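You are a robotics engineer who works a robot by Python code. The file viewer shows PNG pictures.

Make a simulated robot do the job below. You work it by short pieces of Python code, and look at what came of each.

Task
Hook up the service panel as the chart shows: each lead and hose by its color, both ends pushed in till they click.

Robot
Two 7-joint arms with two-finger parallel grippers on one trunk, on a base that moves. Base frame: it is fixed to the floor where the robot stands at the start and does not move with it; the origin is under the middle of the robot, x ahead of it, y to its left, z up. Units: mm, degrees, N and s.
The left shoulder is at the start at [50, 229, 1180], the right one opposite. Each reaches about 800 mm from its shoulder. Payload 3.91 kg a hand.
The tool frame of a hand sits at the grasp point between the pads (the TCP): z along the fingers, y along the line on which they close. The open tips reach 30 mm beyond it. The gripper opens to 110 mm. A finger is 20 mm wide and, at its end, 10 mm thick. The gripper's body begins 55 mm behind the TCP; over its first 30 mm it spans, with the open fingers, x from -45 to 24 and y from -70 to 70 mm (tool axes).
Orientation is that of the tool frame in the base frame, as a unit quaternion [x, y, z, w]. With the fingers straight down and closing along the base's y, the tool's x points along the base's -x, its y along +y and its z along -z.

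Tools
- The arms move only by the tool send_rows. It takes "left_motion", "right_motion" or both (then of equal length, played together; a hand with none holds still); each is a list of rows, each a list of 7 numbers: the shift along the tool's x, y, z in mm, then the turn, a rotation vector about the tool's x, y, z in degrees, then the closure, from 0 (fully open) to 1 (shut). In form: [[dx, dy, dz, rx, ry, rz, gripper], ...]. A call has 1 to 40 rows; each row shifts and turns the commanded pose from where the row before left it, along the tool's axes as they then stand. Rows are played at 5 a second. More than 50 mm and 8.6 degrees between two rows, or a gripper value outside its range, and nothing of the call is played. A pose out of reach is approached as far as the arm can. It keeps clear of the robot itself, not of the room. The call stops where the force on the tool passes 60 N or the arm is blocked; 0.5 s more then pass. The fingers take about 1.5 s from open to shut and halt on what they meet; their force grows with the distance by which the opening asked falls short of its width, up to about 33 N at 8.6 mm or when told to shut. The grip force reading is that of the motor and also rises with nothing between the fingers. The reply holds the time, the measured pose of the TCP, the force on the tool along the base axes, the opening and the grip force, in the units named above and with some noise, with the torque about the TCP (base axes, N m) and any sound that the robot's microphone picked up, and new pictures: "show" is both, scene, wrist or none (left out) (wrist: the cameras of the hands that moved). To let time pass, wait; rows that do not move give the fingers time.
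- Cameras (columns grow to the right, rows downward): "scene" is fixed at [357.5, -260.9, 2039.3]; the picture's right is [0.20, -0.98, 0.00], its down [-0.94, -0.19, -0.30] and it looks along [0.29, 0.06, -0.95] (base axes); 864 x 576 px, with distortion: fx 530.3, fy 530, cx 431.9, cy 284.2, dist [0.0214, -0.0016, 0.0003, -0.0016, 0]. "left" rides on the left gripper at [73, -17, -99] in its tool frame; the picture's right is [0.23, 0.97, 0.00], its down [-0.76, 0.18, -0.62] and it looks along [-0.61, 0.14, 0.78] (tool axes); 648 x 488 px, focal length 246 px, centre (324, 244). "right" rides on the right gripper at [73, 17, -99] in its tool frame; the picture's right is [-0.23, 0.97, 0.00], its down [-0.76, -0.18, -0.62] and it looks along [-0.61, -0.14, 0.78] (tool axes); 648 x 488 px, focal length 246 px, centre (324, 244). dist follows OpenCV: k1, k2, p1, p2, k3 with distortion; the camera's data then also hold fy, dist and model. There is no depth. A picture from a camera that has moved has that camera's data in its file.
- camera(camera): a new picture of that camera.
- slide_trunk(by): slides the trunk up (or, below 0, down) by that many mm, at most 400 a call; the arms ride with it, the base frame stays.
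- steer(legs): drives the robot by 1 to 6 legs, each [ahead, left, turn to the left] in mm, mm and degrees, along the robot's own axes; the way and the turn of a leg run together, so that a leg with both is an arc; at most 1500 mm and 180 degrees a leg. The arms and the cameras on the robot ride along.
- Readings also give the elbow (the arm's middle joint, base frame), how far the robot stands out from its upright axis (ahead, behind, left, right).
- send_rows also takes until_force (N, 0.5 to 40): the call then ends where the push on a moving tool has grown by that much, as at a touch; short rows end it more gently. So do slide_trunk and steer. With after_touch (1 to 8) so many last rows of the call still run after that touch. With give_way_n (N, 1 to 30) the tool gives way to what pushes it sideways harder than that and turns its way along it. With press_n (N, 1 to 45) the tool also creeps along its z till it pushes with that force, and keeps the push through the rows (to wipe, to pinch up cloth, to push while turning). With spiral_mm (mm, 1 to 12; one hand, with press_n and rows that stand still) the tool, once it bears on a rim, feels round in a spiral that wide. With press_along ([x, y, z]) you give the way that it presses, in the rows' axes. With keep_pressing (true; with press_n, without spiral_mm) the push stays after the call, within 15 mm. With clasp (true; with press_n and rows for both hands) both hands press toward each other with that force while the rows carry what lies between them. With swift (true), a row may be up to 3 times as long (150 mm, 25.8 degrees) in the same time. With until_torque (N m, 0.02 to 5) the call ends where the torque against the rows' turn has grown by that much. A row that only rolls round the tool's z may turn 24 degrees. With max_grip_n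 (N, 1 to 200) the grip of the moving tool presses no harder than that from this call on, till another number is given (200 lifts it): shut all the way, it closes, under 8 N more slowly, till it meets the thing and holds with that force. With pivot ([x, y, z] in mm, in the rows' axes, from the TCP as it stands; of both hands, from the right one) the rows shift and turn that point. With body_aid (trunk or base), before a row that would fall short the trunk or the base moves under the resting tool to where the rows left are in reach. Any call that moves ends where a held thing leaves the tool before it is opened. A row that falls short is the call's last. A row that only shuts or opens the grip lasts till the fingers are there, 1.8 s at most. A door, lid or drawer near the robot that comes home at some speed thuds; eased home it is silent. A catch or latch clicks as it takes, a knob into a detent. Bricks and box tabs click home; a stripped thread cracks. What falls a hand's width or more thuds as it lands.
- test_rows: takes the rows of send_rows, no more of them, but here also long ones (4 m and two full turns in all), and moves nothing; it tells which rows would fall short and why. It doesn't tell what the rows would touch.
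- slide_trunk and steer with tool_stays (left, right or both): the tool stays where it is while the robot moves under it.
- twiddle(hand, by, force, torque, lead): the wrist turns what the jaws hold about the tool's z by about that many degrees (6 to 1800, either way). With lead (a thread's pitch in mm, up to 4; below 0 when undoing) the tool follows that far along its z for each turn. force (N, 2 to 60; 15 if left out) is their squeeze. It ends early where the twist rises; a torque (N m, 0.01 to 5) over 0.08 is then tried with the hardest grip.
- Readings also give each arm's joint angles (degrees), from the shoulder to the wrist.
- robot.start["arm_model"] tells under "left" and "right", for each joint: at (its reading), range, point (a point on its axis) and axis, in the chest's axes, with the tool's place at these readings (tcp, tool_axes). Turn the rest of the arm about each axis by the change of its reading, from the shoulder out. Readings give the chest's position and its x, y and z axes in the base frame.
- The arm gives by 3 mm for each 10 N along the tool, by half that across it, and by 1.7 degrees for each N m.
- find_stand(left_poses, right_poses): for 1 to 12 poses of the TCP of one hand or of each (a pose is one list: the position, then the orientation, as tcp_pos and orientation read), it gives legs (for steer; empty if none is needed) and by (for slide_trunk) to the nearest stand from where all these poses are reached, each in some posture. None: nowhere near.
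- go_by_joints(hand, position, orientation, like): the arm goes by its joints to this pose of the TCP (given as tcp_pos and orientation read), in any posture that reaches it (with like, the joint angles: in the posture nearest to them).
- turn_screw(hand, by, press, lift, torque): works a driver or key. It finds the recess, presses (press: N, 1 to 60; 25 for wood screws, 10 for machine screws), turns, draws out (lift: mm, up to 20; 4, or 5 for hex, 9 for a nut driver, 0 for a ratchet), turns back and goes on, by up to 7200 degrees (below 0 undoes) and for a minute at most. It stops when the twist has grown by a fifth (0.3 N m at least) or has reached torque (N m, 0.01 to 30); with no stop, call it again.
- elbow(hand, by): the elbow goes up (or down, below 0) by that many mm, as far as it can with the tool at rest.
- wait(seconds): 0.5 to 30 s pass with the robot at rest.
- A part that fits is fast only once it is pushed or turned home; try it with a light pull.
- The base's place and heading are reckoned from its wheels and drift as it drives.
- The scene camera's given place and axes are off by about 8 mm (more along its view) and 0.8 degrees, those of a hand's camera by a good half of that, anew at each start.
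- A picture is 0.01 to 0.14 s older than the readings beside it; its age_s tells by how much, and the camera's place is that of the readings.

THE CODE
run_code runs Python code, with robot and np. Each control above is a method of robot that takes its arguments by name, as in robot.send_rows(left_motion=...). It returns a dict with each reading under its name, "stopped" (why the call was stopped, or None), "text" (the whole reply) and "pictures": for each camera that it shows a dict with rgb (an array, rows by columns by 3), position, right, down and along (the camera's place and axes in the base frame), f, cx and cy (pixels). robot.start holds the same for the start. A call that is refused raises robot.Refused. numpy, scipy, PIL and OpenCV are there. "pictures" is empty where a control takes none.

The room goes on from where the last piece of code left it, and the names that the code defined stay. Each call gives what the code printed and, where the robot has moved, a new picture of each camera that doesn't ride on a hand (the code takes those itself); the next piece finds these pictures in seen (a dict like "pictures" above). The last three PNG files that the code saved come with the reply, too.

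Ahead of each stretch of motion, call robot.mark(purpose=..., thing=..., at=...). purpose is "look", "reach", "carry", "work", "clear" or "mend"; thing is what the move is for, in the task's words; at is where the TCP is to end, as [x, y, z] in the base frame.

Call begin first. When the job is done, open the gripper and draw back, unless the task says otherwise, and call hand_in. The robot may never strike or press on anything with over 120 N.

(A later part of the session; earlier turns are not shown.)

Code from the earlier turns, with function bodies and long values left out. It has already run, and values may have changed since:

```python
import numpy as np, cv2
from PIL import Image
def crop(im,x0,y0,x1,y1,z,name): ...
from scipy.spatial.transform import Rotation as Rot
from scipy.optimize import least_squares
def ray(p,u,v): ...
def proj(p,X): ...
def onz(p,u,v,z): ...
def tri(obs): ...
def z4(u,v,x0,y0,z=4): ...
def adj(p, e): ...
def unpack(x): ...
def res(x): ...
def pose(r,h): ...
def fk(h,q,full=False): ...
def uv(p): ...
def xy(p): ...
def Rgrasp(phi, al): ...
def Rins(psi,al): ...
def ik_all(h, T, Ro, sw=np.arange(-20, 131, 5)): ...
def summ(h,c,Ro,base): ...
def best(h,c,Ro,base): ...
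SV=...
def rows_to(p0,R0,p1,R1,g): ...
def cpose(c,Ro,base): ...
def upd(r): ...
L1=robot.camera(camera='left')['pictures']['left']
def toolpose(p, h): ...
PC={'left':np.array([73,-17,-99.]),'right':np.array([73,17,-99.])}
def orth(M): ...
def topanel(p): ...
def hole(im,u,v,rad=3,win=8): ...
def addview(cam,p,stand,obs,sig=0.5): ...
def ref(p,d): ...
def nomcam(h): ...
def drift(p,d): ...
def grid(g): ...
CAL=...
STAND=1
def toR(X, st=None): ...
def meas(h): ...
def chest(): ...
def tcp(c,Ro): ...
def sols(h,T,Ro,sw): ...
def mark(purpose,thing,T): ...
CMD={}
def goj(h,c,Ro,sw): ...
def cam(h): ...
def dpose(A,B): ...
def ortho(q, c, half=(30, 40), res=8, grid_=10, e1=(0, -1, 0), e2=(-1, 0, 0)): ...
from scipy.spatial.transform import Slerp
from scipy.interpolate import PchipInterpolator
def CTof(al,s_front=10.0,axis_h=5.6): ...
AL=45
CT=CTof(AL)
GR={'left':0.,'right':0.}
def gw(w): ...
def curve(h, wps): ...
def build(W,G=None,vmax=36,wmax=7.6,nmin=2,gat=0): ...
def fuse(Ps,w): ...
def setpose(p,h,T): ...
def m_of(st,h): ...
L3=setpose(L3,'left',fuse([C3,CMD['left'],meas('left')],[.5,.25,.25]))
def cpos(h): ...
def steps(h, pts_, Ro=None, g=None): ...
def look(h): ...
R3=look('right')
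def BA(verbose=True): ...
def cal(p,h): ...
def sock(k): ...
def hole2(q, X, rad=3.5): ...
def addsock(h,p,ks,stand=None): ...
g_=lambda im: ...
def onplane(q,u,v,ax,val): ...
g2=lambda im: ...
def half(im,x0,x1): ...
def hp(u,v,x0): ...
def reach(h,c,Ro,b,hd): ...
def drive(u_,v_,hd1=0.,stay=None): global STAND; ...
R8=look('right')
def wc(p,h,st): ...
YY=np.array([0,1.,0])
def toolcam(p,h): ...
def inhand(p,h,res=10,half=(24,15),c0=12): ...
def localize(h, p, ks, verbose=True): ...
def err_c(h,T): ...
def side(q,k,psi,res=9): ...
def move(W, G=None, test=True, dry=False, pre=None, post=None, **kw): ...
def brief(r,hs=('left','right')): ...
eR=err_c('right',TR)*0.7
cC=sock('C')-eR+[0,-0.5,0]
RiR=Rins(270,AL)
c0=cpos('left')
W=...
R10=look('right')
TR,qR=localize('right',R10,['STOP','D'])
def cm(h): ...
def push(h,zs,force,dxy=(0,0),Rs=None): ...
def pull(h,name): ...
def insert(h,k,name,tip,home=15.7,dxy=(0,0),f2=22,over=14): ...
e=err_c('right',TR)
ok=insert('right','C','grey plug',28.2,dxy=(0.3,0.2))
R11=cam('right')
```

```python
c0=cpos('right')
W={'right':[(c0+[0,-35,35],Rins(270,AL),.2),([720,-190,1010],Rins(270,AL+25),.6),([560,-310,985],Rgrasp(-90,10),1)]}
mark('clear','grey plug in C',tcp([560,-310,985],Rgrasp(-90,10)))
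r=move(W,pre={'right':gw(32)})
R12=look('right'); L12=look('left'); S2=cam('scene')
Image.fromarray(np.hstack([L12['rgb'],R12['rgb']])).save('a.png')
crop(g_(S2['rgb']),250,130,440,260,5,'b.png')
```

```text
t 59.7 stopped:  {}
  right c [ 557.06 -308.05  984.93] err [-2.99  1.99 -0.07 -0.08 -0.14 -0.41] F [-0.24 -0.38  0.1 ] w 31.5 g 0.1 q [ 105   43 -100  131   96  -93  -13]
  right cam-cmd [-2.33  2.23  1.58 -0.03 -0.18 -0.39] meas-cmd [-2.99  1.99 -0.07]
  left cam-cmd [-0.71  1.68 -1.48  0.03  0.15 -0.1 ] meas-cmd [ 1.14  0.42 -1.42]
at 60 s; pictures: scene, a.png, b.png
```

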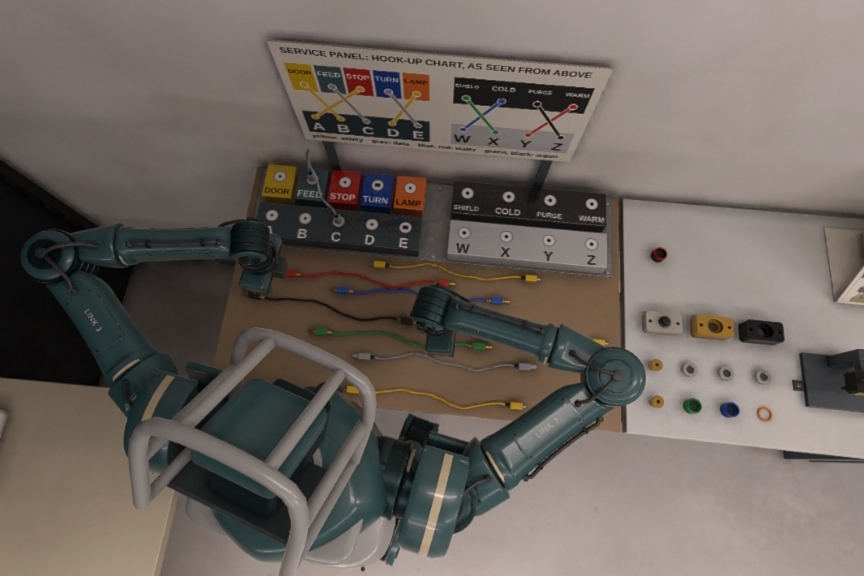

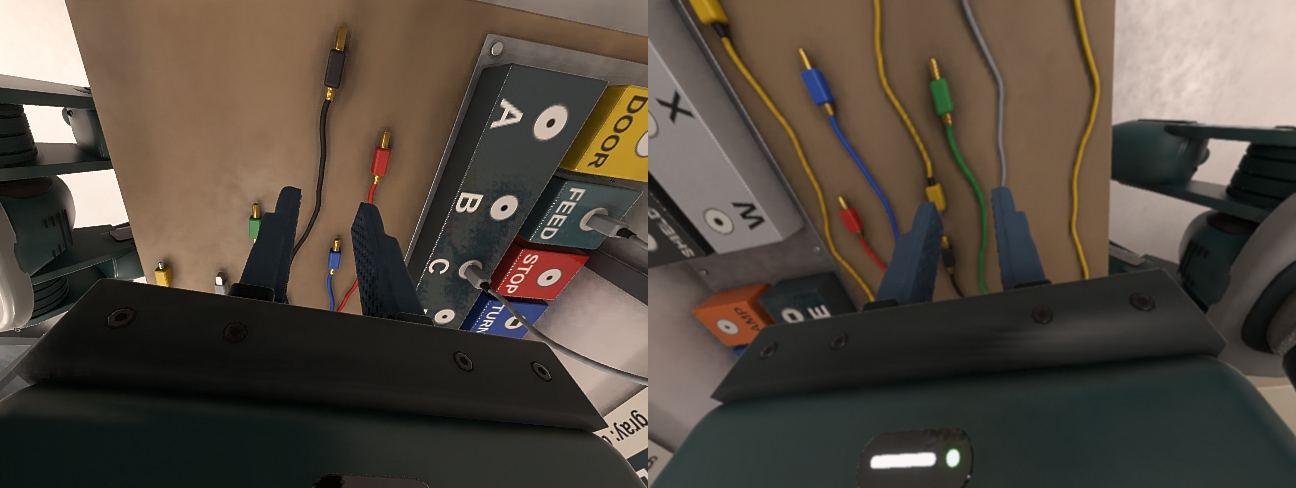

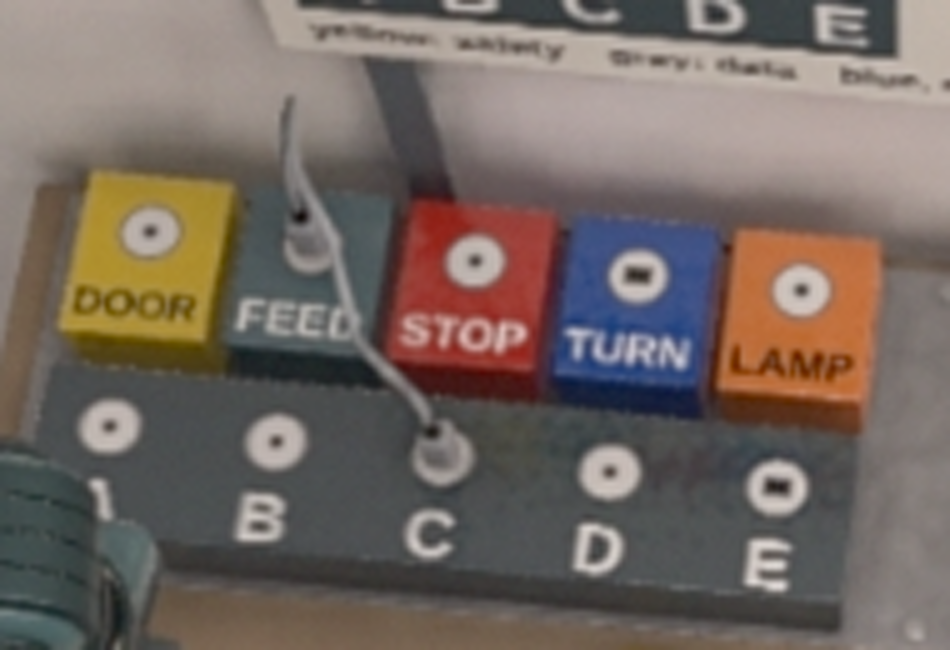

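```python
ZC=858.0
ALS={'left':45,'right':45}; CTS={'left':CT.copy(),'right':CT.copy()}
def setal(h,al,s_front=10.5): ALS[h]=al; CTS[h]=CTof(al,s_front,6.5)
def tcp(c,Ro,h): return np.asarray(c,float)-Ro@CTS[h]
def cpos(h): return CMD[h][0]+CMD[h][1]@CTS[h]
def cm(h): T=meas(h); return T[0]+T[1]@CTS[h]
def err_c(h,T): return T[0]+T[1]@CTS[h]-cpos(h)
def curve(h,wps):
    T0,R0=CMD[h]; ct=CTS[h]; C=[T0+R0@ct]+[np.asarray(w[0],float) for w in wps]; Rs=[R0]+[w[1] for w in wps]
    rot=Rot.from_matrix(np.array(Rs))
    seg=[max(np.linalg.norm(C[i+1]-C[i]),4.0*np.degrees((rot[i].inv()*rot[i+1]).magnitude()),1e-3) for i in range(len(wps))]
    kn=np.r_[0,np.cumsum(seg)]/sum(seg); kn[-1]=1
    if len(wps[0])>2: kn=np.r_[0,[w[2] for w in wps]]
    f=PchipInterpolator(kn,np.array(C)); sl=Slerp(kn,rot)
    def F(s_):
        s_=float(np.clip(s_,0,1)); Rm=sl(s_).as_matrix(); return f(s_)-Rm@ct,Rm
    return F
def steps(h,pts_,Ro=None,g=None):
    Ro=CMD[h][1] if Ro is None else Ro; Ps=[CMD[h]]+[(tcp(p,Ro,h),Ro) for p in pts_]
    gs=g if isinstance(g,list) else [GR[h] if g is None else g]*len(pts_)
    return [[float(a) for a in rows_to(*Ps[i],*Ps[i+1],gs[i])[0]] for i in range(len(pts_))],Ps
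def brief(r,hs=('left','right')):
    print('t',r.get('t'),'stopped:',(r['stopped'] or '')[:110],{k:v for k,v in r.items() if not k.startswith(('left','right','chest','trunk','robot','stands','stop')) and k not in('t','text','pictures')})
    for h in hs: print(' ',h,'c',cm(h),'err',dpose(meas(h),CMD[h])[:3],'F',uv(r[h+'_ft_force']),'w',r[h+'_width'],'g',r[h+'_gripper_force'],'q',np.round(r[h+'_joint angles']).astype(int))
def look(h):
    p=cam(h); K=toolpose(topanel(p),h); F=fuse([CMD[h],K,meas(h)],[.1,.45,.45])
    q=setpose(p,h,F); q['T']=F; return q
def mask(im,col):
    r,g,b=[im[...,i].astype(np.float32)+1 for i in range(3)]; mx=np.maximum(r,np.maximum(g,b)); mn=np.minimum(r,np.minimum(g,b)); sat=(mx-mn)/mx
    sg=lambda x:1/(1+np.exp(-np.clip(x,-30,30)))
    if col=='g': return sg((.26-sat)/.03)*sg((r-b+6)/2)*sg((mx-45)/5)
    if col=='y': return sg((.38-b/r)/.03)*sg((g/r-.55)/.03)*sg((mx-60)/8)
    if col=='rd': return sg((.5-g/r)/.04)
    if col=='gr': return sg((g/r-1.1)/.05)*sg((g/b-1.15)/.04)
    if col=='bl': return sg((b/g-1.55)/.06)
    if col=='bk': return sg((.30-sat)/.03)*sg((r-b+5)/2)*sg((95-mx)/6)
def colour(k): return k[:2] if k[:2] in('rd','gr','bl','bk') else k[0]
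from scipy.optimize import minimize
def findplug(q,k,X0,phi0,rng=9):
    res=5; H=(30,42); X0=np.r_[X0[:2],ZC]; im=ortho(q,X0,half=H,res=res,grid_=0); M=mask(im,colour(k))-.5; o=q['position']
    cs=np.array([[a*(13.5-e),b*(7-f),c_*7] for a in(-1,1) for b in(-1,1) for c_ in(-1,1) for e,f in((.0,1.2),(1.2,.0))]); cs[:,2]*=.9
    def poly(x):
        Rz=Rot.from_rotvec([0,0,np.radians(x[2])]).as_matrix(); Pw=X0+[x[0],x[1],0]+cs@Rz.T
        Pz=o+(Pw-o)*((ZC-o[2])/(Pw[:,2]-o[2]))[:,None]-X0
        return cv2.convexHull(np.round(np.stack([(H[1]-Pz[:,1])*res-.5,(H[0]-Pz[:,0])*res-.5],1)*16).astype(np.int32))
    def sc_(x):
        m=np.zeros(M.shape,np.uint8); cv2.fillConvexPoly(m,poly(x),255,cv2.LINE_AA,4); return -float((m*M).sum())/255/res**2
    x=min(([a,b,phi0] for a in np.arange(-rng,rng+1,3) for b in np.arange(-rng,rng+1,3)),key=sc_)
    for st in(2,.7): x=minimize(sc_,x,method='Nelder-Mead',options=dict(initial_simplex=np.vstack([x,x+np.diag([st,st,2*st])]),xatol=.03,fatol=.01)).x
    cv2.polylines(im,[poly(x)],True,(255,0,255),1,cv2.LINE_AA,4)
    return X0+[x[0],x[1],0],x[2],-sc_(x),im
ims=[]
for p,h,k,st in((L3,'left','g1L',1),(R3,'right','g1R',1),(L12,'left','bkL',3),(L12,'left','rdL',3),(R12,'right','grR',3),(R12,'right','blR',3),(R12,'right','y3R',3),(L1,'left','y3L',1)):
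    X0=toR(CAL['P'][k],st); X,ph,s_,im=findplug(cal(p,h),k,X0,90 if k[-1]=='L' else -90); print(k,X-X0,round(ph,1),round(s_)); ims.append(cv2.resize(im,None,fx=.75,fy=.75,interpolation=cv2.INTER_AREA))
Image.fromarray(np.vstack([np.hstack(ims[:4]),np.hstack(ims[4:])])).save('a.png')
def reach(h,c,Ro,b,hd,al):
    Rz=Rot.from_rotvec([0,0,np.radians(hd)]).as_matrix(); T=Rz.T@(np.asarray(c)-Ro@CTof(al,10.5,6.5)-[b[0],b[1],1179])
    ss=[x for x in ik_all(h,T,Rz.T@Ro,np.arange(0,131,10)) if x[1][5]<0]
    if not ss: return None
    x=max(ss,key=lambda x:x[3]); return round(x[3]),int(x[0]),np.round(x[1]).astype(int).tolist()
G=grid(CAL['g'])
for b,hd in(((240,-330),-10),((240,-330),0),((240,-300),0),((240,-360),0),((230,-300),9)):
    print(b,hd,reach('left',CAL['P']['g2L'],Rgrasp(90,55),b,hd,55),reach('right',CAL['P']['g2R'],Rgrasp(-90,37),b,hd,37))
for b,hd in(((270,-140),9),((280,-160),9),((275,-180),12),((285,-150),5)):
    print(b,hd,reach('left',G['E']+[0,0,15],Rins(92,55),b,hd,55),reach('right',G['TURN']+[0,0,15],Rins(265,37),b,hd,37))
```

```text
g1L [-0.96 -0.26  0.29] 90.0 214
g1R [-0.22 -5.86  0.22] -90.0 223
bkL [ 0.09 -1.72  0.66] 86.6 132
rdL [-0.6  -1.22  0.7 ] 92.0 215
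grR [-0.57  1.45  0.47] -90.2 217
blR [-1.84  1.63  0.72] -88.6 200
y3R [-2.68 15.96  0.47] -86.2 32
y3L [ 0.25 -1.74  0.52] 90.0 232
(240, -330) -10 (11, 120, [93, 15, -136, 122, 93, -99, 26]) (21, 120, [98, -1, -126, 109, 92, -90, 7])
(240, -330) 0 (13, 120, [93, 6, -133, 115, 92, -102, 18]) (19, 120, [99, 8, -128, 117, 92, -89, 15])
(240, -300) 0 (13, 120, [93, 1, -132, 111, 96, -102, 19]) (18, 110, [92, 19, -123, 121, 84, -97, 13])
(240, -360) 0 (12, 120, [93, 12, -135, 118, 88, -103, 18]) (20, 120, [99, 3, -127, 113, 95, -89, 15])
(230, -300) 9 (11, 130, [98, -12, -135, 102, 99, -97, 9]) (18, 110, [93, 29, -125, 126, 83, -97, 18])
(270, -140) 9 (23, 90, [81, 0, -94, 48, 116, -60, -58]) (35, 40, [62, 12, -38, 37, 89, -71, -73])
(280, -160) 9 (28, 90, [81, 5, -94, 55, 114, -59, -56]) (39, 70, [69, 18, -69, 41, 116, -59, -72])
(275, -180) 12 (24, 90, [81, 1, -94, 49, 117, -62, -62]) (41, 70, [69, 20, -69, 43, 115, -57, -70])
(285, -150) 5 (34, 90, [81, 11, -93, 63, 111, -57, -51]) (33, 60, [68, 10, -61, 35, 108, -64, -74])
at 60 s; pictures: a.png
```

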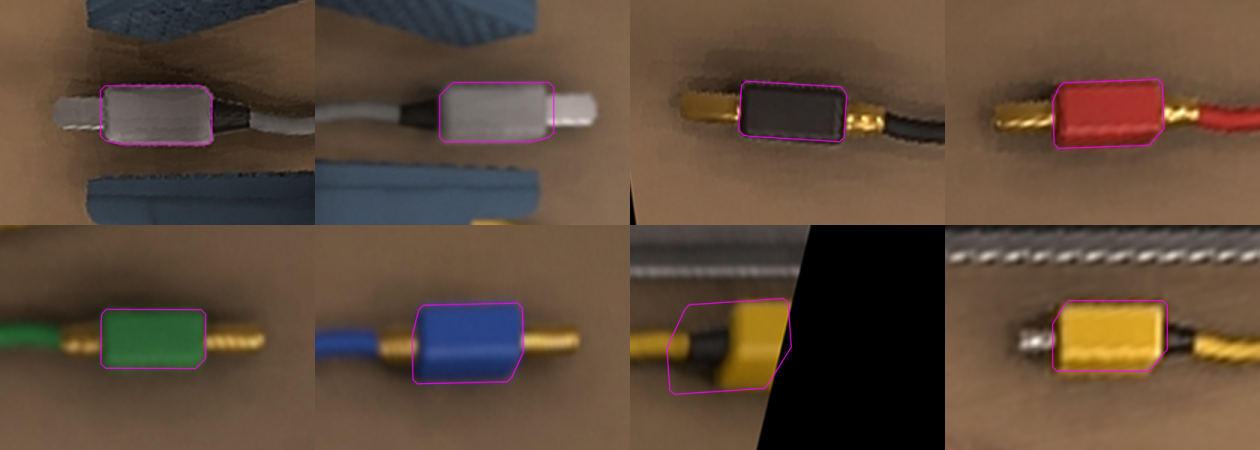

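```python
def findplug(q,k,X0,phi0,rng=9):
    res=5; H=(30,42); X0=np.r_[X0[:2],ZC]; im=ortho(q,X0,half=H,res=res,grid_=0); M=mask(im,colour(k))-.5; o=q['position']
    cs=np.array([[a*(13.0-e),b*(7-f),c_*6.3] for a in(-1,1) for b in(-1,1) for c_ in(-1,1) for e,f in((.0,1.2),(1.2,.0))])
    def poly(x):
        Rz=Rot.from_rotvec([0,0,np.radians(x[2])]).as_matrix(); Pw=X0+[x[0],x[1],0]+cs@Rz.T
        Pz=o+(Pw-o)*((ZC-o[2])/(Pw[:,2]-o[2]))[:,None]-X0
        return cv2.convexHull(np.round(np.stack([(H[1]-Pz[:,1])*res-.5,(H[0]-Pz[:,0])*res-.5],1)*16).astype(np.int32))
    def sc_(x):
        m=np.zeros(M.shape,np.uint8); cv2.fillConvexPoly(m,poly(x),255,cv2.LINE_AA,4); return -float((m*M).sum())/255/res**2
    x=min(([a,b,phi0] for a in np.arange(-rng,rng+1,3) for b in np.arange(-rng,rng+1,3)),key=sc_)
    for st in(2,.7): x=minimize(sc_,x,method='Nelder-Mead',options=dict(initial_simplex=np.vstack([x,x+np.diag([st,st,2*st])]),xatol=.03,fatol=.01)).x
    cv2.polylines(im,[poly(x)],True,(255,0,255),1,cv2.LINE_AA,4)
    return X0+[x[0],x[1],0],x[2],-sc_(x),im
PL={}; IMS=[]
def est(k): 
    X=toR(CAL['P'][k]); X[2]=ZC; PL[k]=(X,90. if k[-1]=='L' else -90.); return X
def see(h,k,p=None,rng=9):
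    p=look(h) if p is None else p
    X,ph,s_,im=findplug(cal(p,h),k,*PL[k],rng=rng); print('  see',k,X,'shift',(X-PL[k][0])[:2],'phi %.1f score %.0f'%(ph,s_)); IMS.append(im)
    if s_<105: raise Exception('plug not found well')
    PL[k]=(X,ph); return p
def show(name='a.png'):
    hh=max(i.shape[0] for i in IMS)
    Image.fromarray(np.hstack([np.pad(i,((0,hh-i.shape[0]),(0,4),(0,0))) for i in IMS])).save(name); IMS.clear()
def pre(h,k,dz=16): return (PL[k][0]+[0,0,dz],Rgrasp(PL[k][1],ALS[h]))
def waitp(h,k,dz=90): return (PL[k][0]+[0,0,dz],Rgrasp(PL[k][1],10))
setal('left',55); setal('right',37)
est('g2L'); est('g2R')
mark('reach','second grey lead, left plug',tcp(PL['g2L'][0],Rgrasp(90,55),'left'))
r=drive(245,-310,0)
est('g2L'); est('g2R'); pL=see('left','g2L'); pR=see('right','g2R')
show()
out=move({'left':[pre('left','g2L')],'right':[waitp('right','g2R')]},dry=True)
```

```text
chest [ 244.9  -309.56 1174.2 ] -0.005964199432733639 None 62.1
left [ -49.87 -155.18   -1.02    0.08    0.11    9.87] [ 108.   56. -101.  128.   98.  -95.  -14.]
right [  14.17 -162.23    0.93    0.01   -0.1     9.47] [ 105.   43. -100.  130.   96.  -93.  -13.]
  see g2L [ 524.01 -119.94  858.  ] shift [-1.25  2.81] phi 92.2 score 211
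  see g2R [ 537.63 -481.69  858.  ] shift [-1.01  3.78] phi -90.0 score 215
TEST 8 every row is in reach
at 62 s; pictures: scene, a.png
```

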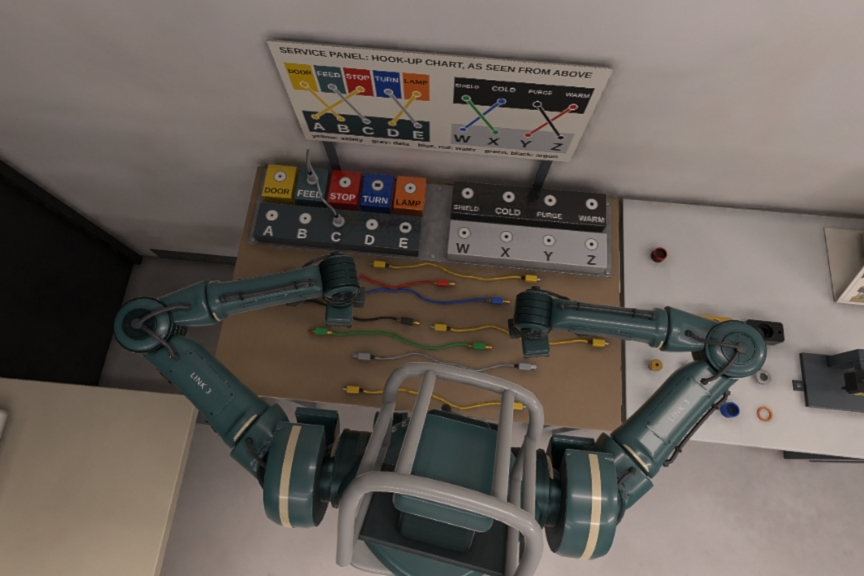

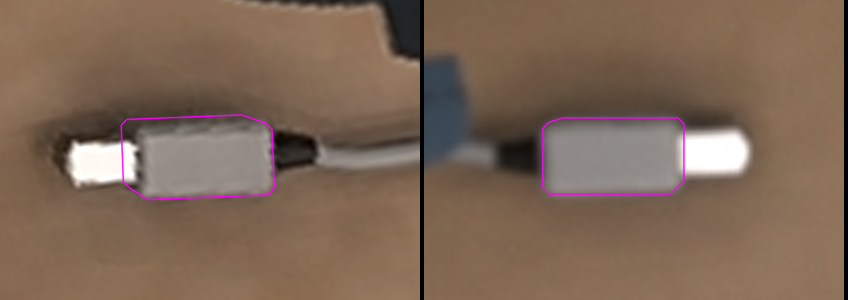

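```python
CAL['dr'][STAND][:2]-=np.array([-1.1,3.3])
r=move({'left':[pre('left','g2L')],'right':[waitp('right','g2R')]})
pL=see('left','g2L',rng=6); show()
def grasp(h,k,p,name):
    e=err_c(h,p['T']); X,ph=PL[k]; Ro=Rgrasp(ph,ALS[h]); c0=cpos(h); c1=X-e
    mark('reach',name,tcp(X,Ro,h))
    P_=[np.r_[c0[:2]+(c1-c0)[:2]*a,c0[2]+(c1-c0)[2]*b] for a,b in((.7,.3),(1,.7),(1,.93),(1,1),(1,1))]
    rows,Ps=steps(h,P_,Ro,[GR[h]]*3+[gw(24),1.0])
    r=upd(robot.send_rows(**{h+'_motion':rows})); CMD[h]=Ps[-1]; GR[h]=1.0; brief(r,[h])
    p=look(h); HELD[h]=p; IMS.append(g_(inhand(p,h)))
    if not 12.5<r[h+'_width']<15.5: raise Exception('grip width')
HELD={}
def axes(h):
    a=np.radians(ALS[h]); return np.array([np.cos(a),0,np.sin(a)]),np.array([np.sin(a),0,-np.cos(a)])
def inhand(p,h,res=7,half=(26,15),c0=10): 
    t_,_=axes(h); return ortho(toolcam(p,h),CTS[h]+c0*t_,half=half,res=res,grid_=5,e1=-YY,e2=t_)
print(err_c('left',pL['T']))
```

```text
t 64.1 stopped:  {}
  left c [ 522.44 -118.66  872.45] err [-1.68  1.23 -1.6 ] F [-0.54 -0.34  1.3 ] w 32.1 g 0.0 q [  93    6 -128  115   96 -106   21]
  right c [ 536.11 -481.9   947.34] err [-1.48 -0.11 -0.67] F [-1.38  0.25  0.4 ] w 31.5 g 0.1 q [ 101   44 -103  137   92  -91    2]
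  see g2L [ 523.51 -118.61  858.  ] shift [-0.5   1.33] phi 92.2 score 211
[-0.61  0.77 -0.91]
at 64 s; pictures: scene, a.png
```

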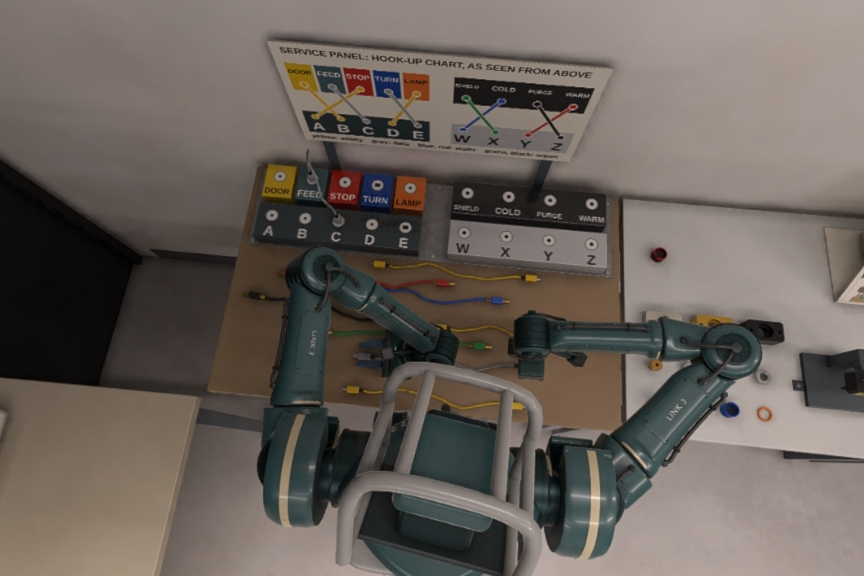

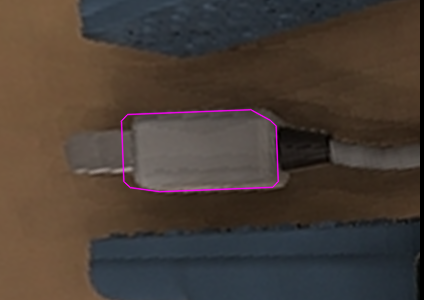

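```python
PL['g2L']=(PL['g2L'][0]+[0,-2.0,0],91.3)
grasp('left','g2L',pL,'second grey lead, left plug')
def upright(h,k,al_left=15):
    X,ph=PL[k]; t=np.array([np.cos(np.radians(ph)),np.sin(np.radians(ph)),0]); turn=ALS[h]-al_left
    return (X-14*t+[0,0,12+26*np.sin(np.radians(turn))],Rgrasp(ph,al_left))
mark('reach','second grey lead, right plug',tcp(PL['g2R'][0],Rgrasp(-90,37),'right'))
r=move({'left':[upright('left','g2L')],'right':[pre('right','g2R')]})
pR=see('right','g2R',rng=6); show()
```

```text
t 65.7 stopped:  {}
  left c [ 522.56 -119.4   859.01] err [-1.44  1.97  0.09] F [-0.03  0.61  0.5 ] w 13.6 g 33.3 q [  91    5 -129  114   94 -106   21]
t 67.6 stopped:  {}
  left c [ 524.4  -134.02  886.39] err [ 0.57  0.59 -0.32] F [-0.14  0.52 -0.2 ] w 13.6 g 33.0 q [  99   36 -120  136   80  -83   11]
  right c [ 537.2  -482.17  873.85] err [-0.5  -0.6  -0.08] F [-0.37  0.34 -0.2 ] w 31.5 g 0.1 q [  90   19 -117  122   84 -103   15]
  see g2R [ 537.53 -484.45  858.  ] shift [-0.1  -2.77] phi -89.9 score 214
at 68 s; pictures: scene, a.png
```

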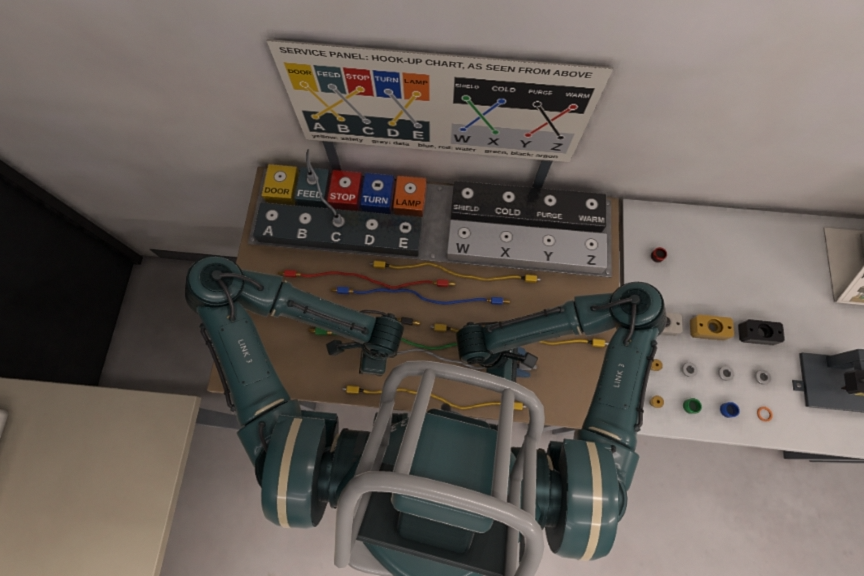

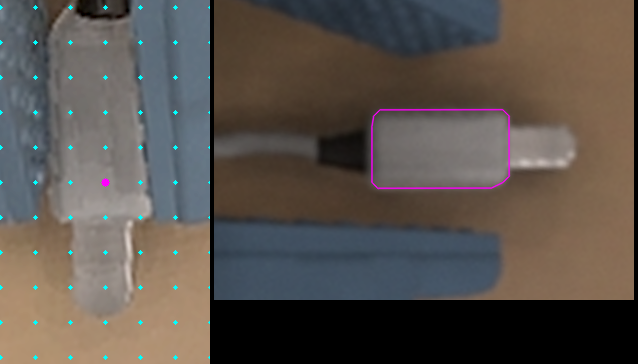

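```python
grasp('right','g2R',pR,'second grey lead, right plug')
W={'left':[([545,-160,950],Rgrasp(90,0),.3),([721,-274,1005],Rins(83,55),1)],
   'right':[([555,-462,925],Rgrasp(-91,12),.3),([842,-374,985],Rins(256,37),1)]}
mark('carry','second grey lead to TURN and E',tcp(sock('TURN')+[0,0,30],Rins(265,37),'right'))
r=move(W)
r=drive(280,-160,9)
R13=look('right'); L13=look('left'); IMS.append(L13['rgb']); IMS.append(R13['rgb']); show()
```

```text
t 69.0 stopped:  {}
  right c [ 538.11 -483.9   859.09] err [-0.33  0.03  1.  ] F [0.32 0.17 1.6 ] w 13.8 g 33.3 q [  88   18 -119  120   82 -102   15]
t 73.3 stopped:  {}
  left c [ 720.08 -273.67 1004.49] err [-1.01  0.34 -0.51] F [ 0.29 -0.13 -0.3 ] w 13.6 g 32.5 q [ 92  37 -93  94 116 -62 -47]
  right c [ 841.11 -371.9   985.44] err [-0.87  2.04  0.36] F [ 0.17 -0.32  0.3 ] w 13.8 g 33.0 q [ 75  37 -78  75 118 -51 -54]
chest [ 278.32 -163.01 1181.9 ] 9.05360968314293 None 75.4
left [ 17.02 220.89  -0.11   0.18  -0.06   9.31] [ 92.  38. -93.  94. 116. -62. -47.]
right [ 38.2  240.32  -1.24   0.05   0.18   9.07] [ 75.  37. -78.  75. 118. -52. -54.]
at 75 s; pictures: scene, a.png
```

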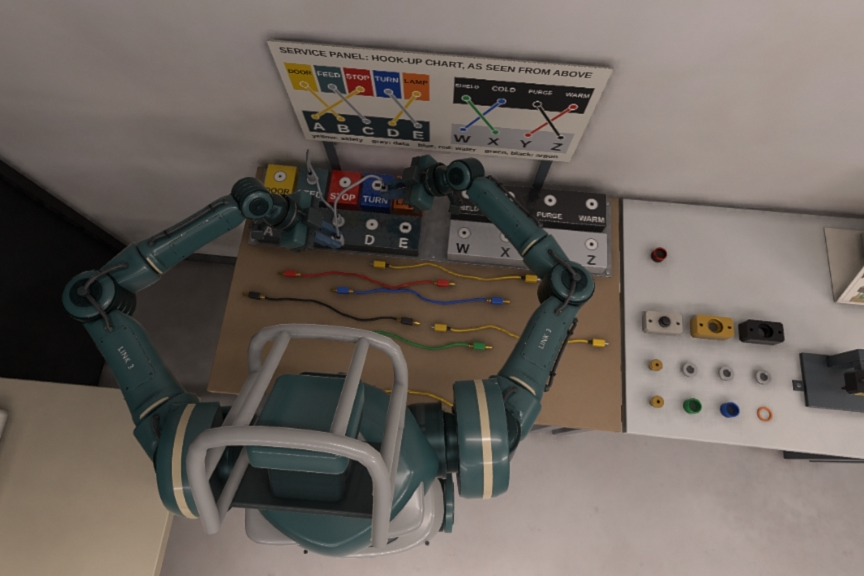

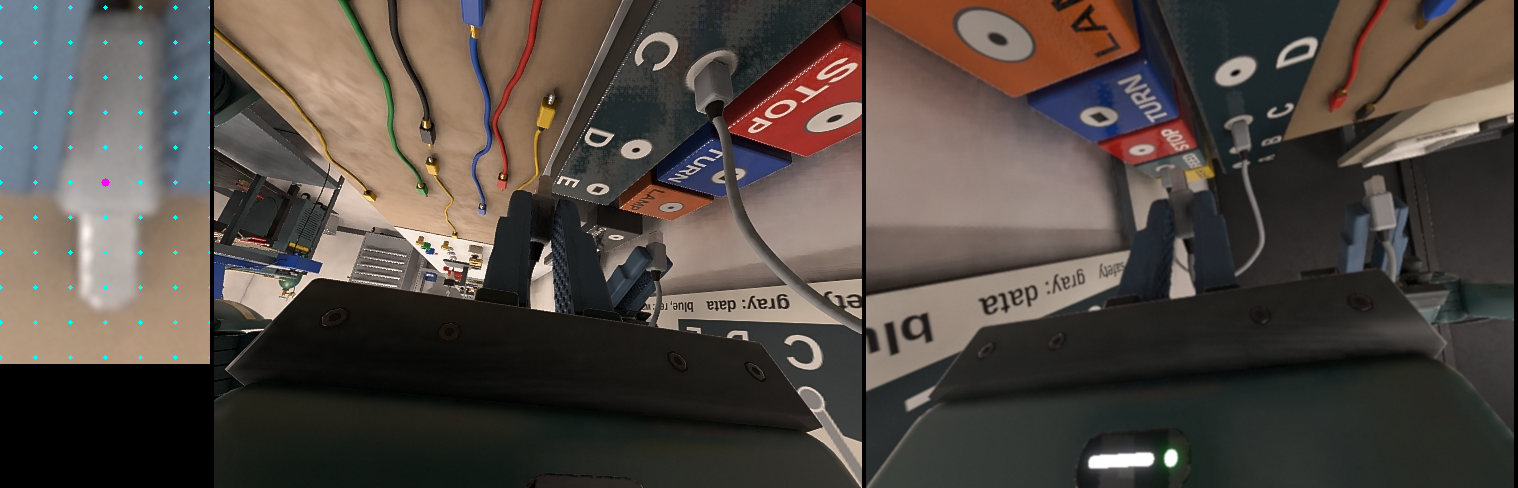

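```python
def expect(k): return 122 if k in('FEED','TURN','C','E') else 38 if SV[k][1]>-250 else 62
def restand(items,rad=7):
    for it in range(2):
        D=[]
        for h,p,ks in items:
            q=cal(p,h)
            for k in ks:
                H,ar,sz=hole2(q,sock(k),rad=rad if it==0 else 3.5)
                if .55*expect(k)<ar<1.5*expect(k): D.append((q,k,proj(q,H)))
                elif it: print('   rejected',h,k,round(ar))
        d0=CAL['dr'][STAND].copy(); G=grid(CAL['g']); qs=list({id(q):q for q,_,_ in D}.values())
        def f(x):
            qq={id(q):drift(adj(q,np.r_[x[3+3*i:6+3*i],0,0,0]),x[:3]) for i,q in enumerate(qs)}
            return np.r_[np.concatenate([(proj(qq[id(q)],G[k])-o)/.25 for q,k,o in D]),(x[:3]-d0)/[8,8,.3],x[3:]/.7]
        o=least_squares(f,np.r_[d0,np.zeros(3*len(qs))],loss='soft_l1',f_scale=2); CAL['dr'][STAND]=o.x[:3]
    print('  drift',o.x[:3],'n',len(D),'rms px %.2f'%(np.sqrt(np.mean(o.fun[:2*len(D)]**2))*.25))
restand([('right',R13,['LAMP','TURN','STOP','D']),('left',L13,['STOP','D','E','LAMP'])])
TR,qR=localize('right',R13,['LAMP','TURN','STOP','D']); TL,qL=localize('left',L13,['STOP','D','E','LAMP'])
qa=drift(qR,CAL['dr'][STAND]); qb=drift(qL,CAL['dr'][STAND]); qc=wc(R8,'right',3)
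def ncc(a,b):
    a=a.astype(float).mean(2);b=b.astype(float).mean(2); a-=a.mean();b-=b.mean(); return (a*b).sum()/np.sqrt((a*a).sum()*(b*b).sum())
for u_ in np.arange(978,992,1.):
    o_=[ortho(q,[u_,-110,1012],half=(8,35),res=4,grid_=0,e1=(0,-1,0),e2=(0,0,-1)) for q in(qa,qb,qc)]
    print(u_,round(ncc(o_[0],o_[1]),2),round(ncc(o_[0],o_[2]),2),round(ncc(o_[1],o_[2]),2))
Image.fromarray(np.vstack([ortho(q,[984,-110,1010],half=(20,100),res=4,grid_=10,e1=(0,-1,0),e2=(0,0,-1)) for q in(qa,qb,qc)])).save('a.png')
print(grid(CAL['g'])['TURN'])
```

```text
drift [ 2.87 -2.32  0.21] n 8 rms px 0.09
   right res px [ 0.05 -0.   -0.16  0.04  0.02 -0.01  0.05 -0.03] c true-cmd [-0.22  2.    1.15] rot [ 0.   -0.11  0.01] sd [0.35 0.23 0.14]
   left res px [-0.02 -0.03  0.07 -0.05  0.    0.04 -0.06  0.08] c true-cmd [ 0.26 -0.01 -2.71] rot [-0.11 -0.02 -0.06] sd [0.44 0.44 0.28]
978.0 0.1 0.28 0.08
979.0 0.04 0.27 0.05
980.0 0.26 0.26 0.04
981.0 0.09 0.3 0.06
982.0 0.15 0.36 0.1
983.0 0.84 0.35 0.13
984.0 0.35 0.28 0.13
985.0 0.0 0.23 0.1
986.0 0.2 0.23 0.06
987.0 0.02 0.25 0.02
988.0 -0.06 0.22 0.01
989.0 0.06 0.16 0.01
990.0 -0.1 0.12 0.02
991.0 -0.22 0.12 0.04
[ 939.12 -101.24  894.57]
at 75 s; pictures: a.png
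```

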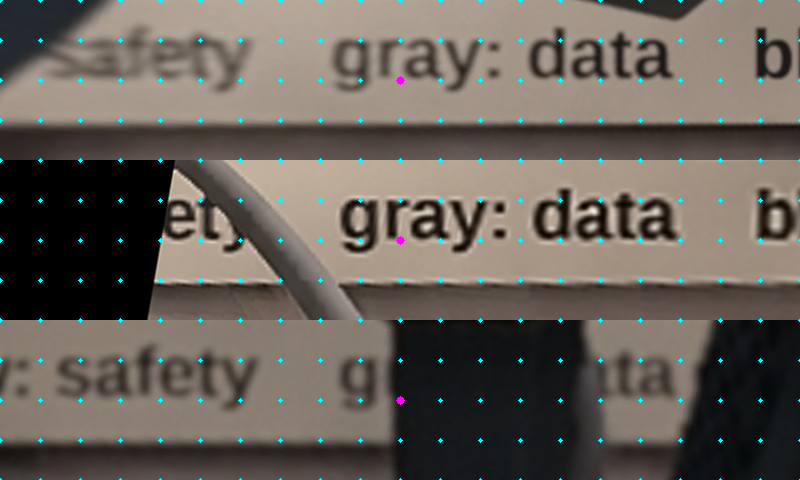

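```python
xs,ys,zs_=np.meshgrid([-24,0,24],[-53.5,53.5],np.arange(-55,-126,-3)); HB=np.stack([xs.ravel(),ys.ravel(),zs_.ravel()],1)
HB[HB[:,2]<-76,1]*=51/53.5
def lean(Ro,lam): return Rot.from_rotvec([0,-np.radians(lam),0]).as_matrix()@Ro
TIPS={'right':26.7,'left':25.7}
def attip(h,P,Ro):
    # plug point for the tip's end at P
    t_,up=axes(h); return np.asarray(P)-Ro@(TIPS[h]*t_+UPO[h]*up)
UPO={'left':0.3,'right':0.8}
cT=sock('TURN')
for psi,lam in((266,0),(266,2),(266,3),(266,4),(265,3)):
    Ro=lean(Rins(psi,37),lam); o_=[]
    for dz in(8,3,-3,-8,-13):
        B=tcp(attip('right',cT+[0,0,dz],Ro),Ro,'right')+HB@Ro.T; m=B[:,2]>997; o_.append(44-(B[m,0].max()-cT[0]))
    print(psi,lam,np.array(o_),'wall',B[:,0].max()-cT[0])
Ro=lean(Rins(266,37),3); T=tcp(attip('right',cT+[0,0,-13],Ro),Ro,'right'); print('camera at home',T+Ro@(PC['right']),'wrist',T-190*Ro[:,2])
```

```text
266 0 [-5.73 -5.23 -4.56 -1.73 -1.23] wall 49.73127611733332
266 2 [-2.4  -1.94 -1.02  1.93  2.62] wall 46.40270357079601
266 3 [-0.72 -0.19  0.59  3.86  4.65] wall 44.716960633967005
266 4 [0.98 1.28 2.45 5.81 6.4 ] wall 43.6815212217233
265 3 [0.26 0.87 1.78 5.17 6.08] wall 43.737522768647636
camera at home [ 907.39 -243.92  923.62] wrist [ 916.41 -273.78 1037.31]
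at 75 s; pictures: none, as the robot has not moved
```

```python
def RT(lam,pit): return lean(Rins(265.5,37-pit),lam)
eR=err_c('right',TR); Ro=RT(5,3); c1=attip('right',cT+[0,0,4],Ro)-eR
W={'right':[(c1+[-22,-6,14],Ro),(c1,Ro)]}
out=move(W,dry=True,vmax=22)
for T,Rm in out['right'][1]:
    B=T+eR+HB@Rm.T; m=B[:,2]>997; print(round(44-(B[m,0].max()-cT[0]),1),end=' ')
mark('carry','second grey plug to TURN',tcp(c1,Ro,'right'))
r=move(W,vmax=22)
R14=look('right'); TR,qR=localize('right',R14,['LAMP','STOP','D'])
def tipat(h,T): t_,up=axes(h); return T[0]+T[1]@(CTS[h]+TIPS[h]*t_+UPO[h]*up)
print('tip - socket',tipat('right',TR)-cT,'torque',uv(r['right_ft_torque']))
IMS+= [g_(side(qR,'TURN',270,res=9)),R14['rgb']]; show()
```

```text
TEST 6 every row is in reach
55.7 53.0 45.6 35.2 23.4 9.6 4.0 t 76.9 stopped:  {}
  right c [934.63 -99.29 924.64] err [-0.07  1.61  0.11] F [-0.38  0.24 -0.4 ] w 13.8 g 33.0 q [ 69  22 -72  49 120 -52 -75]
   rejected STOP 435
   right res px [ 0. -0. -0. -0.] c true-cmd [-0.9   3.16  0.67] rot [-0.17  0.01  0.03] sd [0.29 0.24 0.25]
tip - socket [-0.62  1.12  3.44] torque [-0.02 -0.01  0.04]
at 77 s; pictures: scene, a.png
```

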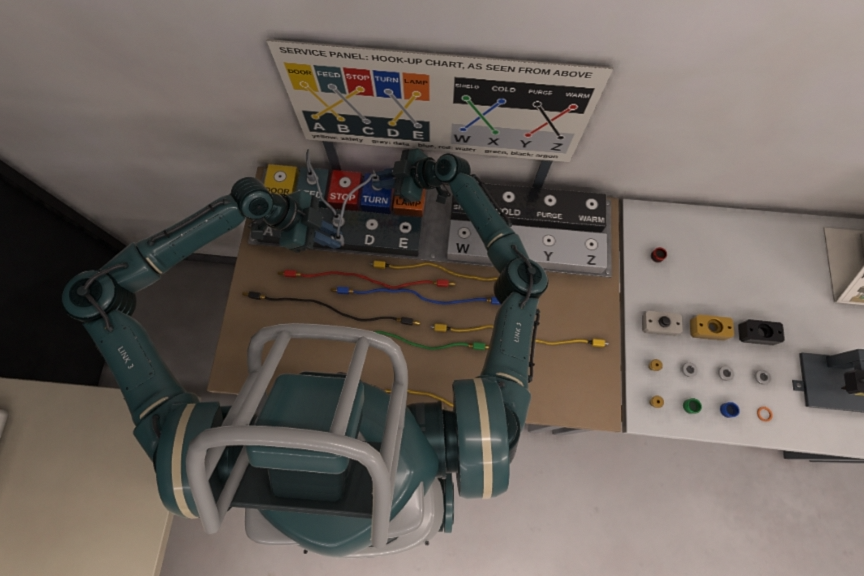

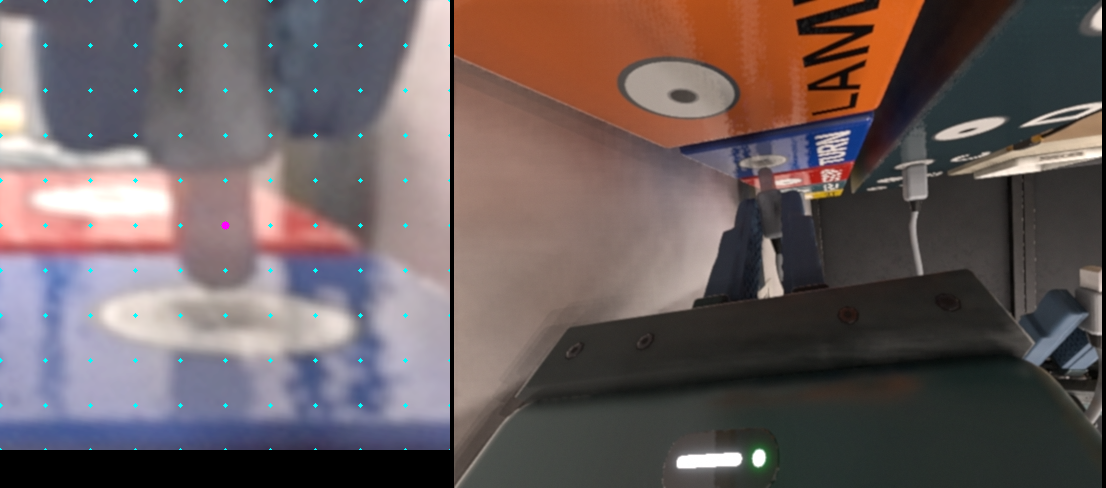

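```python
def pushp(h,wps,force):
    Ps=[CMD[h]]+[(tcp(c,Rm,h),Rm) for c,Rm in wps]
    rows=[[float(a) for a in rows_to(*Ps[i],*Ps[i+1],GR[h])[0]] for i in range(len(wps))]
    kw={'until_force':force} if force else {}
    r=upd(robot.send_rows(**{h+'_motion':rows},**kw)); CMD[h]=Ps[-1]; F=uv(r[h+'_ft_force'])
    if r['stopped']:
        z=cm(h)[2]-0.45*F[2]; c,Rm=min(wps,key=lambda w:abs(w[0][2]-z)); CMD[h]=(tcp(np.r_[c[:2],z],Rm,h),Rm)
    print('  push',h,'t',r['t'],'cmd',cpos(h),'meas',cm(h),'F',F,'Tq',uv(r[h+'_ft_torque']),'heard',r.get('heard'),(r['stopped'] or '')[:60])
    return r,F
def push(h,zs,force,dxy=(0,0)):
    c0=cpos(h); return pushp(h,[(np.r_[c0[:2]+dxy,z],CMD[h][1]) for z in zs],force)
eR=err_c('right',TR)+[-.2,0,0]
wps=[]
for dz,lam,pit in((2,5,3),(0,4.8,3),(-2,4.5,2.5),(-4.5,4,2),(-7,3.4,1.5),(-9.5,2.8,1.2),(-12,2.5,1),(-15,2.5,1)):
    Rm=RT(lam,pit); wps.append((attip('right',cT+[0,0,dz],Rm)-eR,Rm))
mark('work','second grey plug into TURN',tcp(wps[-2][0],Rm,'right'))
r,F=pushp('right',wps,14); print('depth',cT[2]-tipat('right',meas('right'))[2],dpose(meas('right'),CMD['right']))
R15=cam('right'); IMS.append(cv2.resize(g_(R15['rgb'])[120:270,240:390],None,fx=3,fy=3,interpolation=cv2.INTER_CUBIC)); show()
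```

```text
push right t 79.1 cmd [ 936.04 -101.58  915.84] meas [ 935.75 -100.53  914.85] F [-2.73 -0.11 -2.2 ] Tq [-0.04  0.09  0.12] heard None stopped in row 8 (right hand): the force on the tool changed
depth 6.40703444164194 [-0.1   1.22 -0.68 -0.6   1.19 -0.28]
at 79 s; pictures: scene, a.png
```

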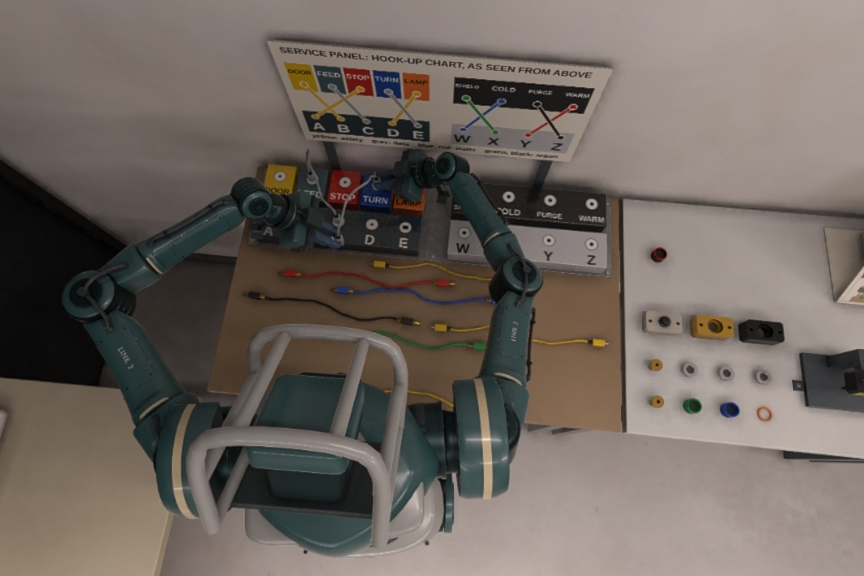

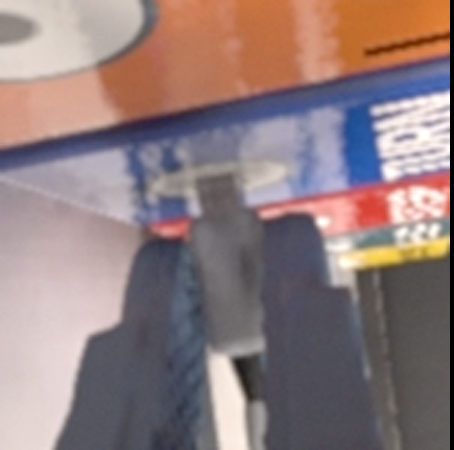

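```python
Rm=RT(2.7,1.2); CMD['right']=(tcp(cpos('right')+[0.6,0,0],Rm,'right'),Rm); c0=cpos('right')
wps=[(c0+[-0.4,0.3,-dz],RT(2.2,0.7)) for dz in(3,6,9,12,14.5,17,19.5,22)]
r,F=pushp('right',wps,32); print('depth',cT[2]-tipat('right',meas('right'))[2],dpose(meas('right'),CMD['right']))
def pull(h,name):
    z0=cm(h)[2]; zc=cpos(h)[2]; mark('work','light pull on the '+name,CMD[h][0]+[0,0,2])
    z1=z0+3.0; n=max(3,int(np.ceil((z1-zc)/4))); zs=list(zc+(z1-zc)*np.sin(np.linspace(0,np.pi/2,n+1)[1:]))+[z1,z1]
    r,F=push(h,zs,None); ok=F[2]<-2 and cm(h)[2]-z0<1.6
    print('  pull: moved %.1f, force %.1f ->'%(cm(h)[2]-z0,F[2]),'holds' if ok else 'NOT SURE'); return ok
if r.get('heard'): pull('right','grey plug in TURN')
R15=cam('right'); IMS.append(cv2.resize(g_(R15['rgb'])[120:270,240:390],None,fx=3,fy=3,interpolation=cv2.INTER_CUBIC)); IMS.append(cam('left')['rgb']); show()
```

```text
push right t 81.0 cmd [ 936.24 -101.28  893.84] meas [ 936.53 -101.2   908.74] F [-3.46 -3.14 18.8 ] Tq [0.32 0.2  0.15] heard snap 
depth 12.521289809630844 [ 0.15 -0.23 14.39  1.19 -0.36 -0.09]
  push right t 82.5 cmd [ 936.24 -101.28  911.74] meas [ 935.84 -100.44  908.48] F [-7.06 -6.68 -7.  ] Tq [-0.45  0.37  0.29] heard None 
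  pull: moved -0.3, force -7.0 -> holds
at 83 s; pictures: scene, a.png
```

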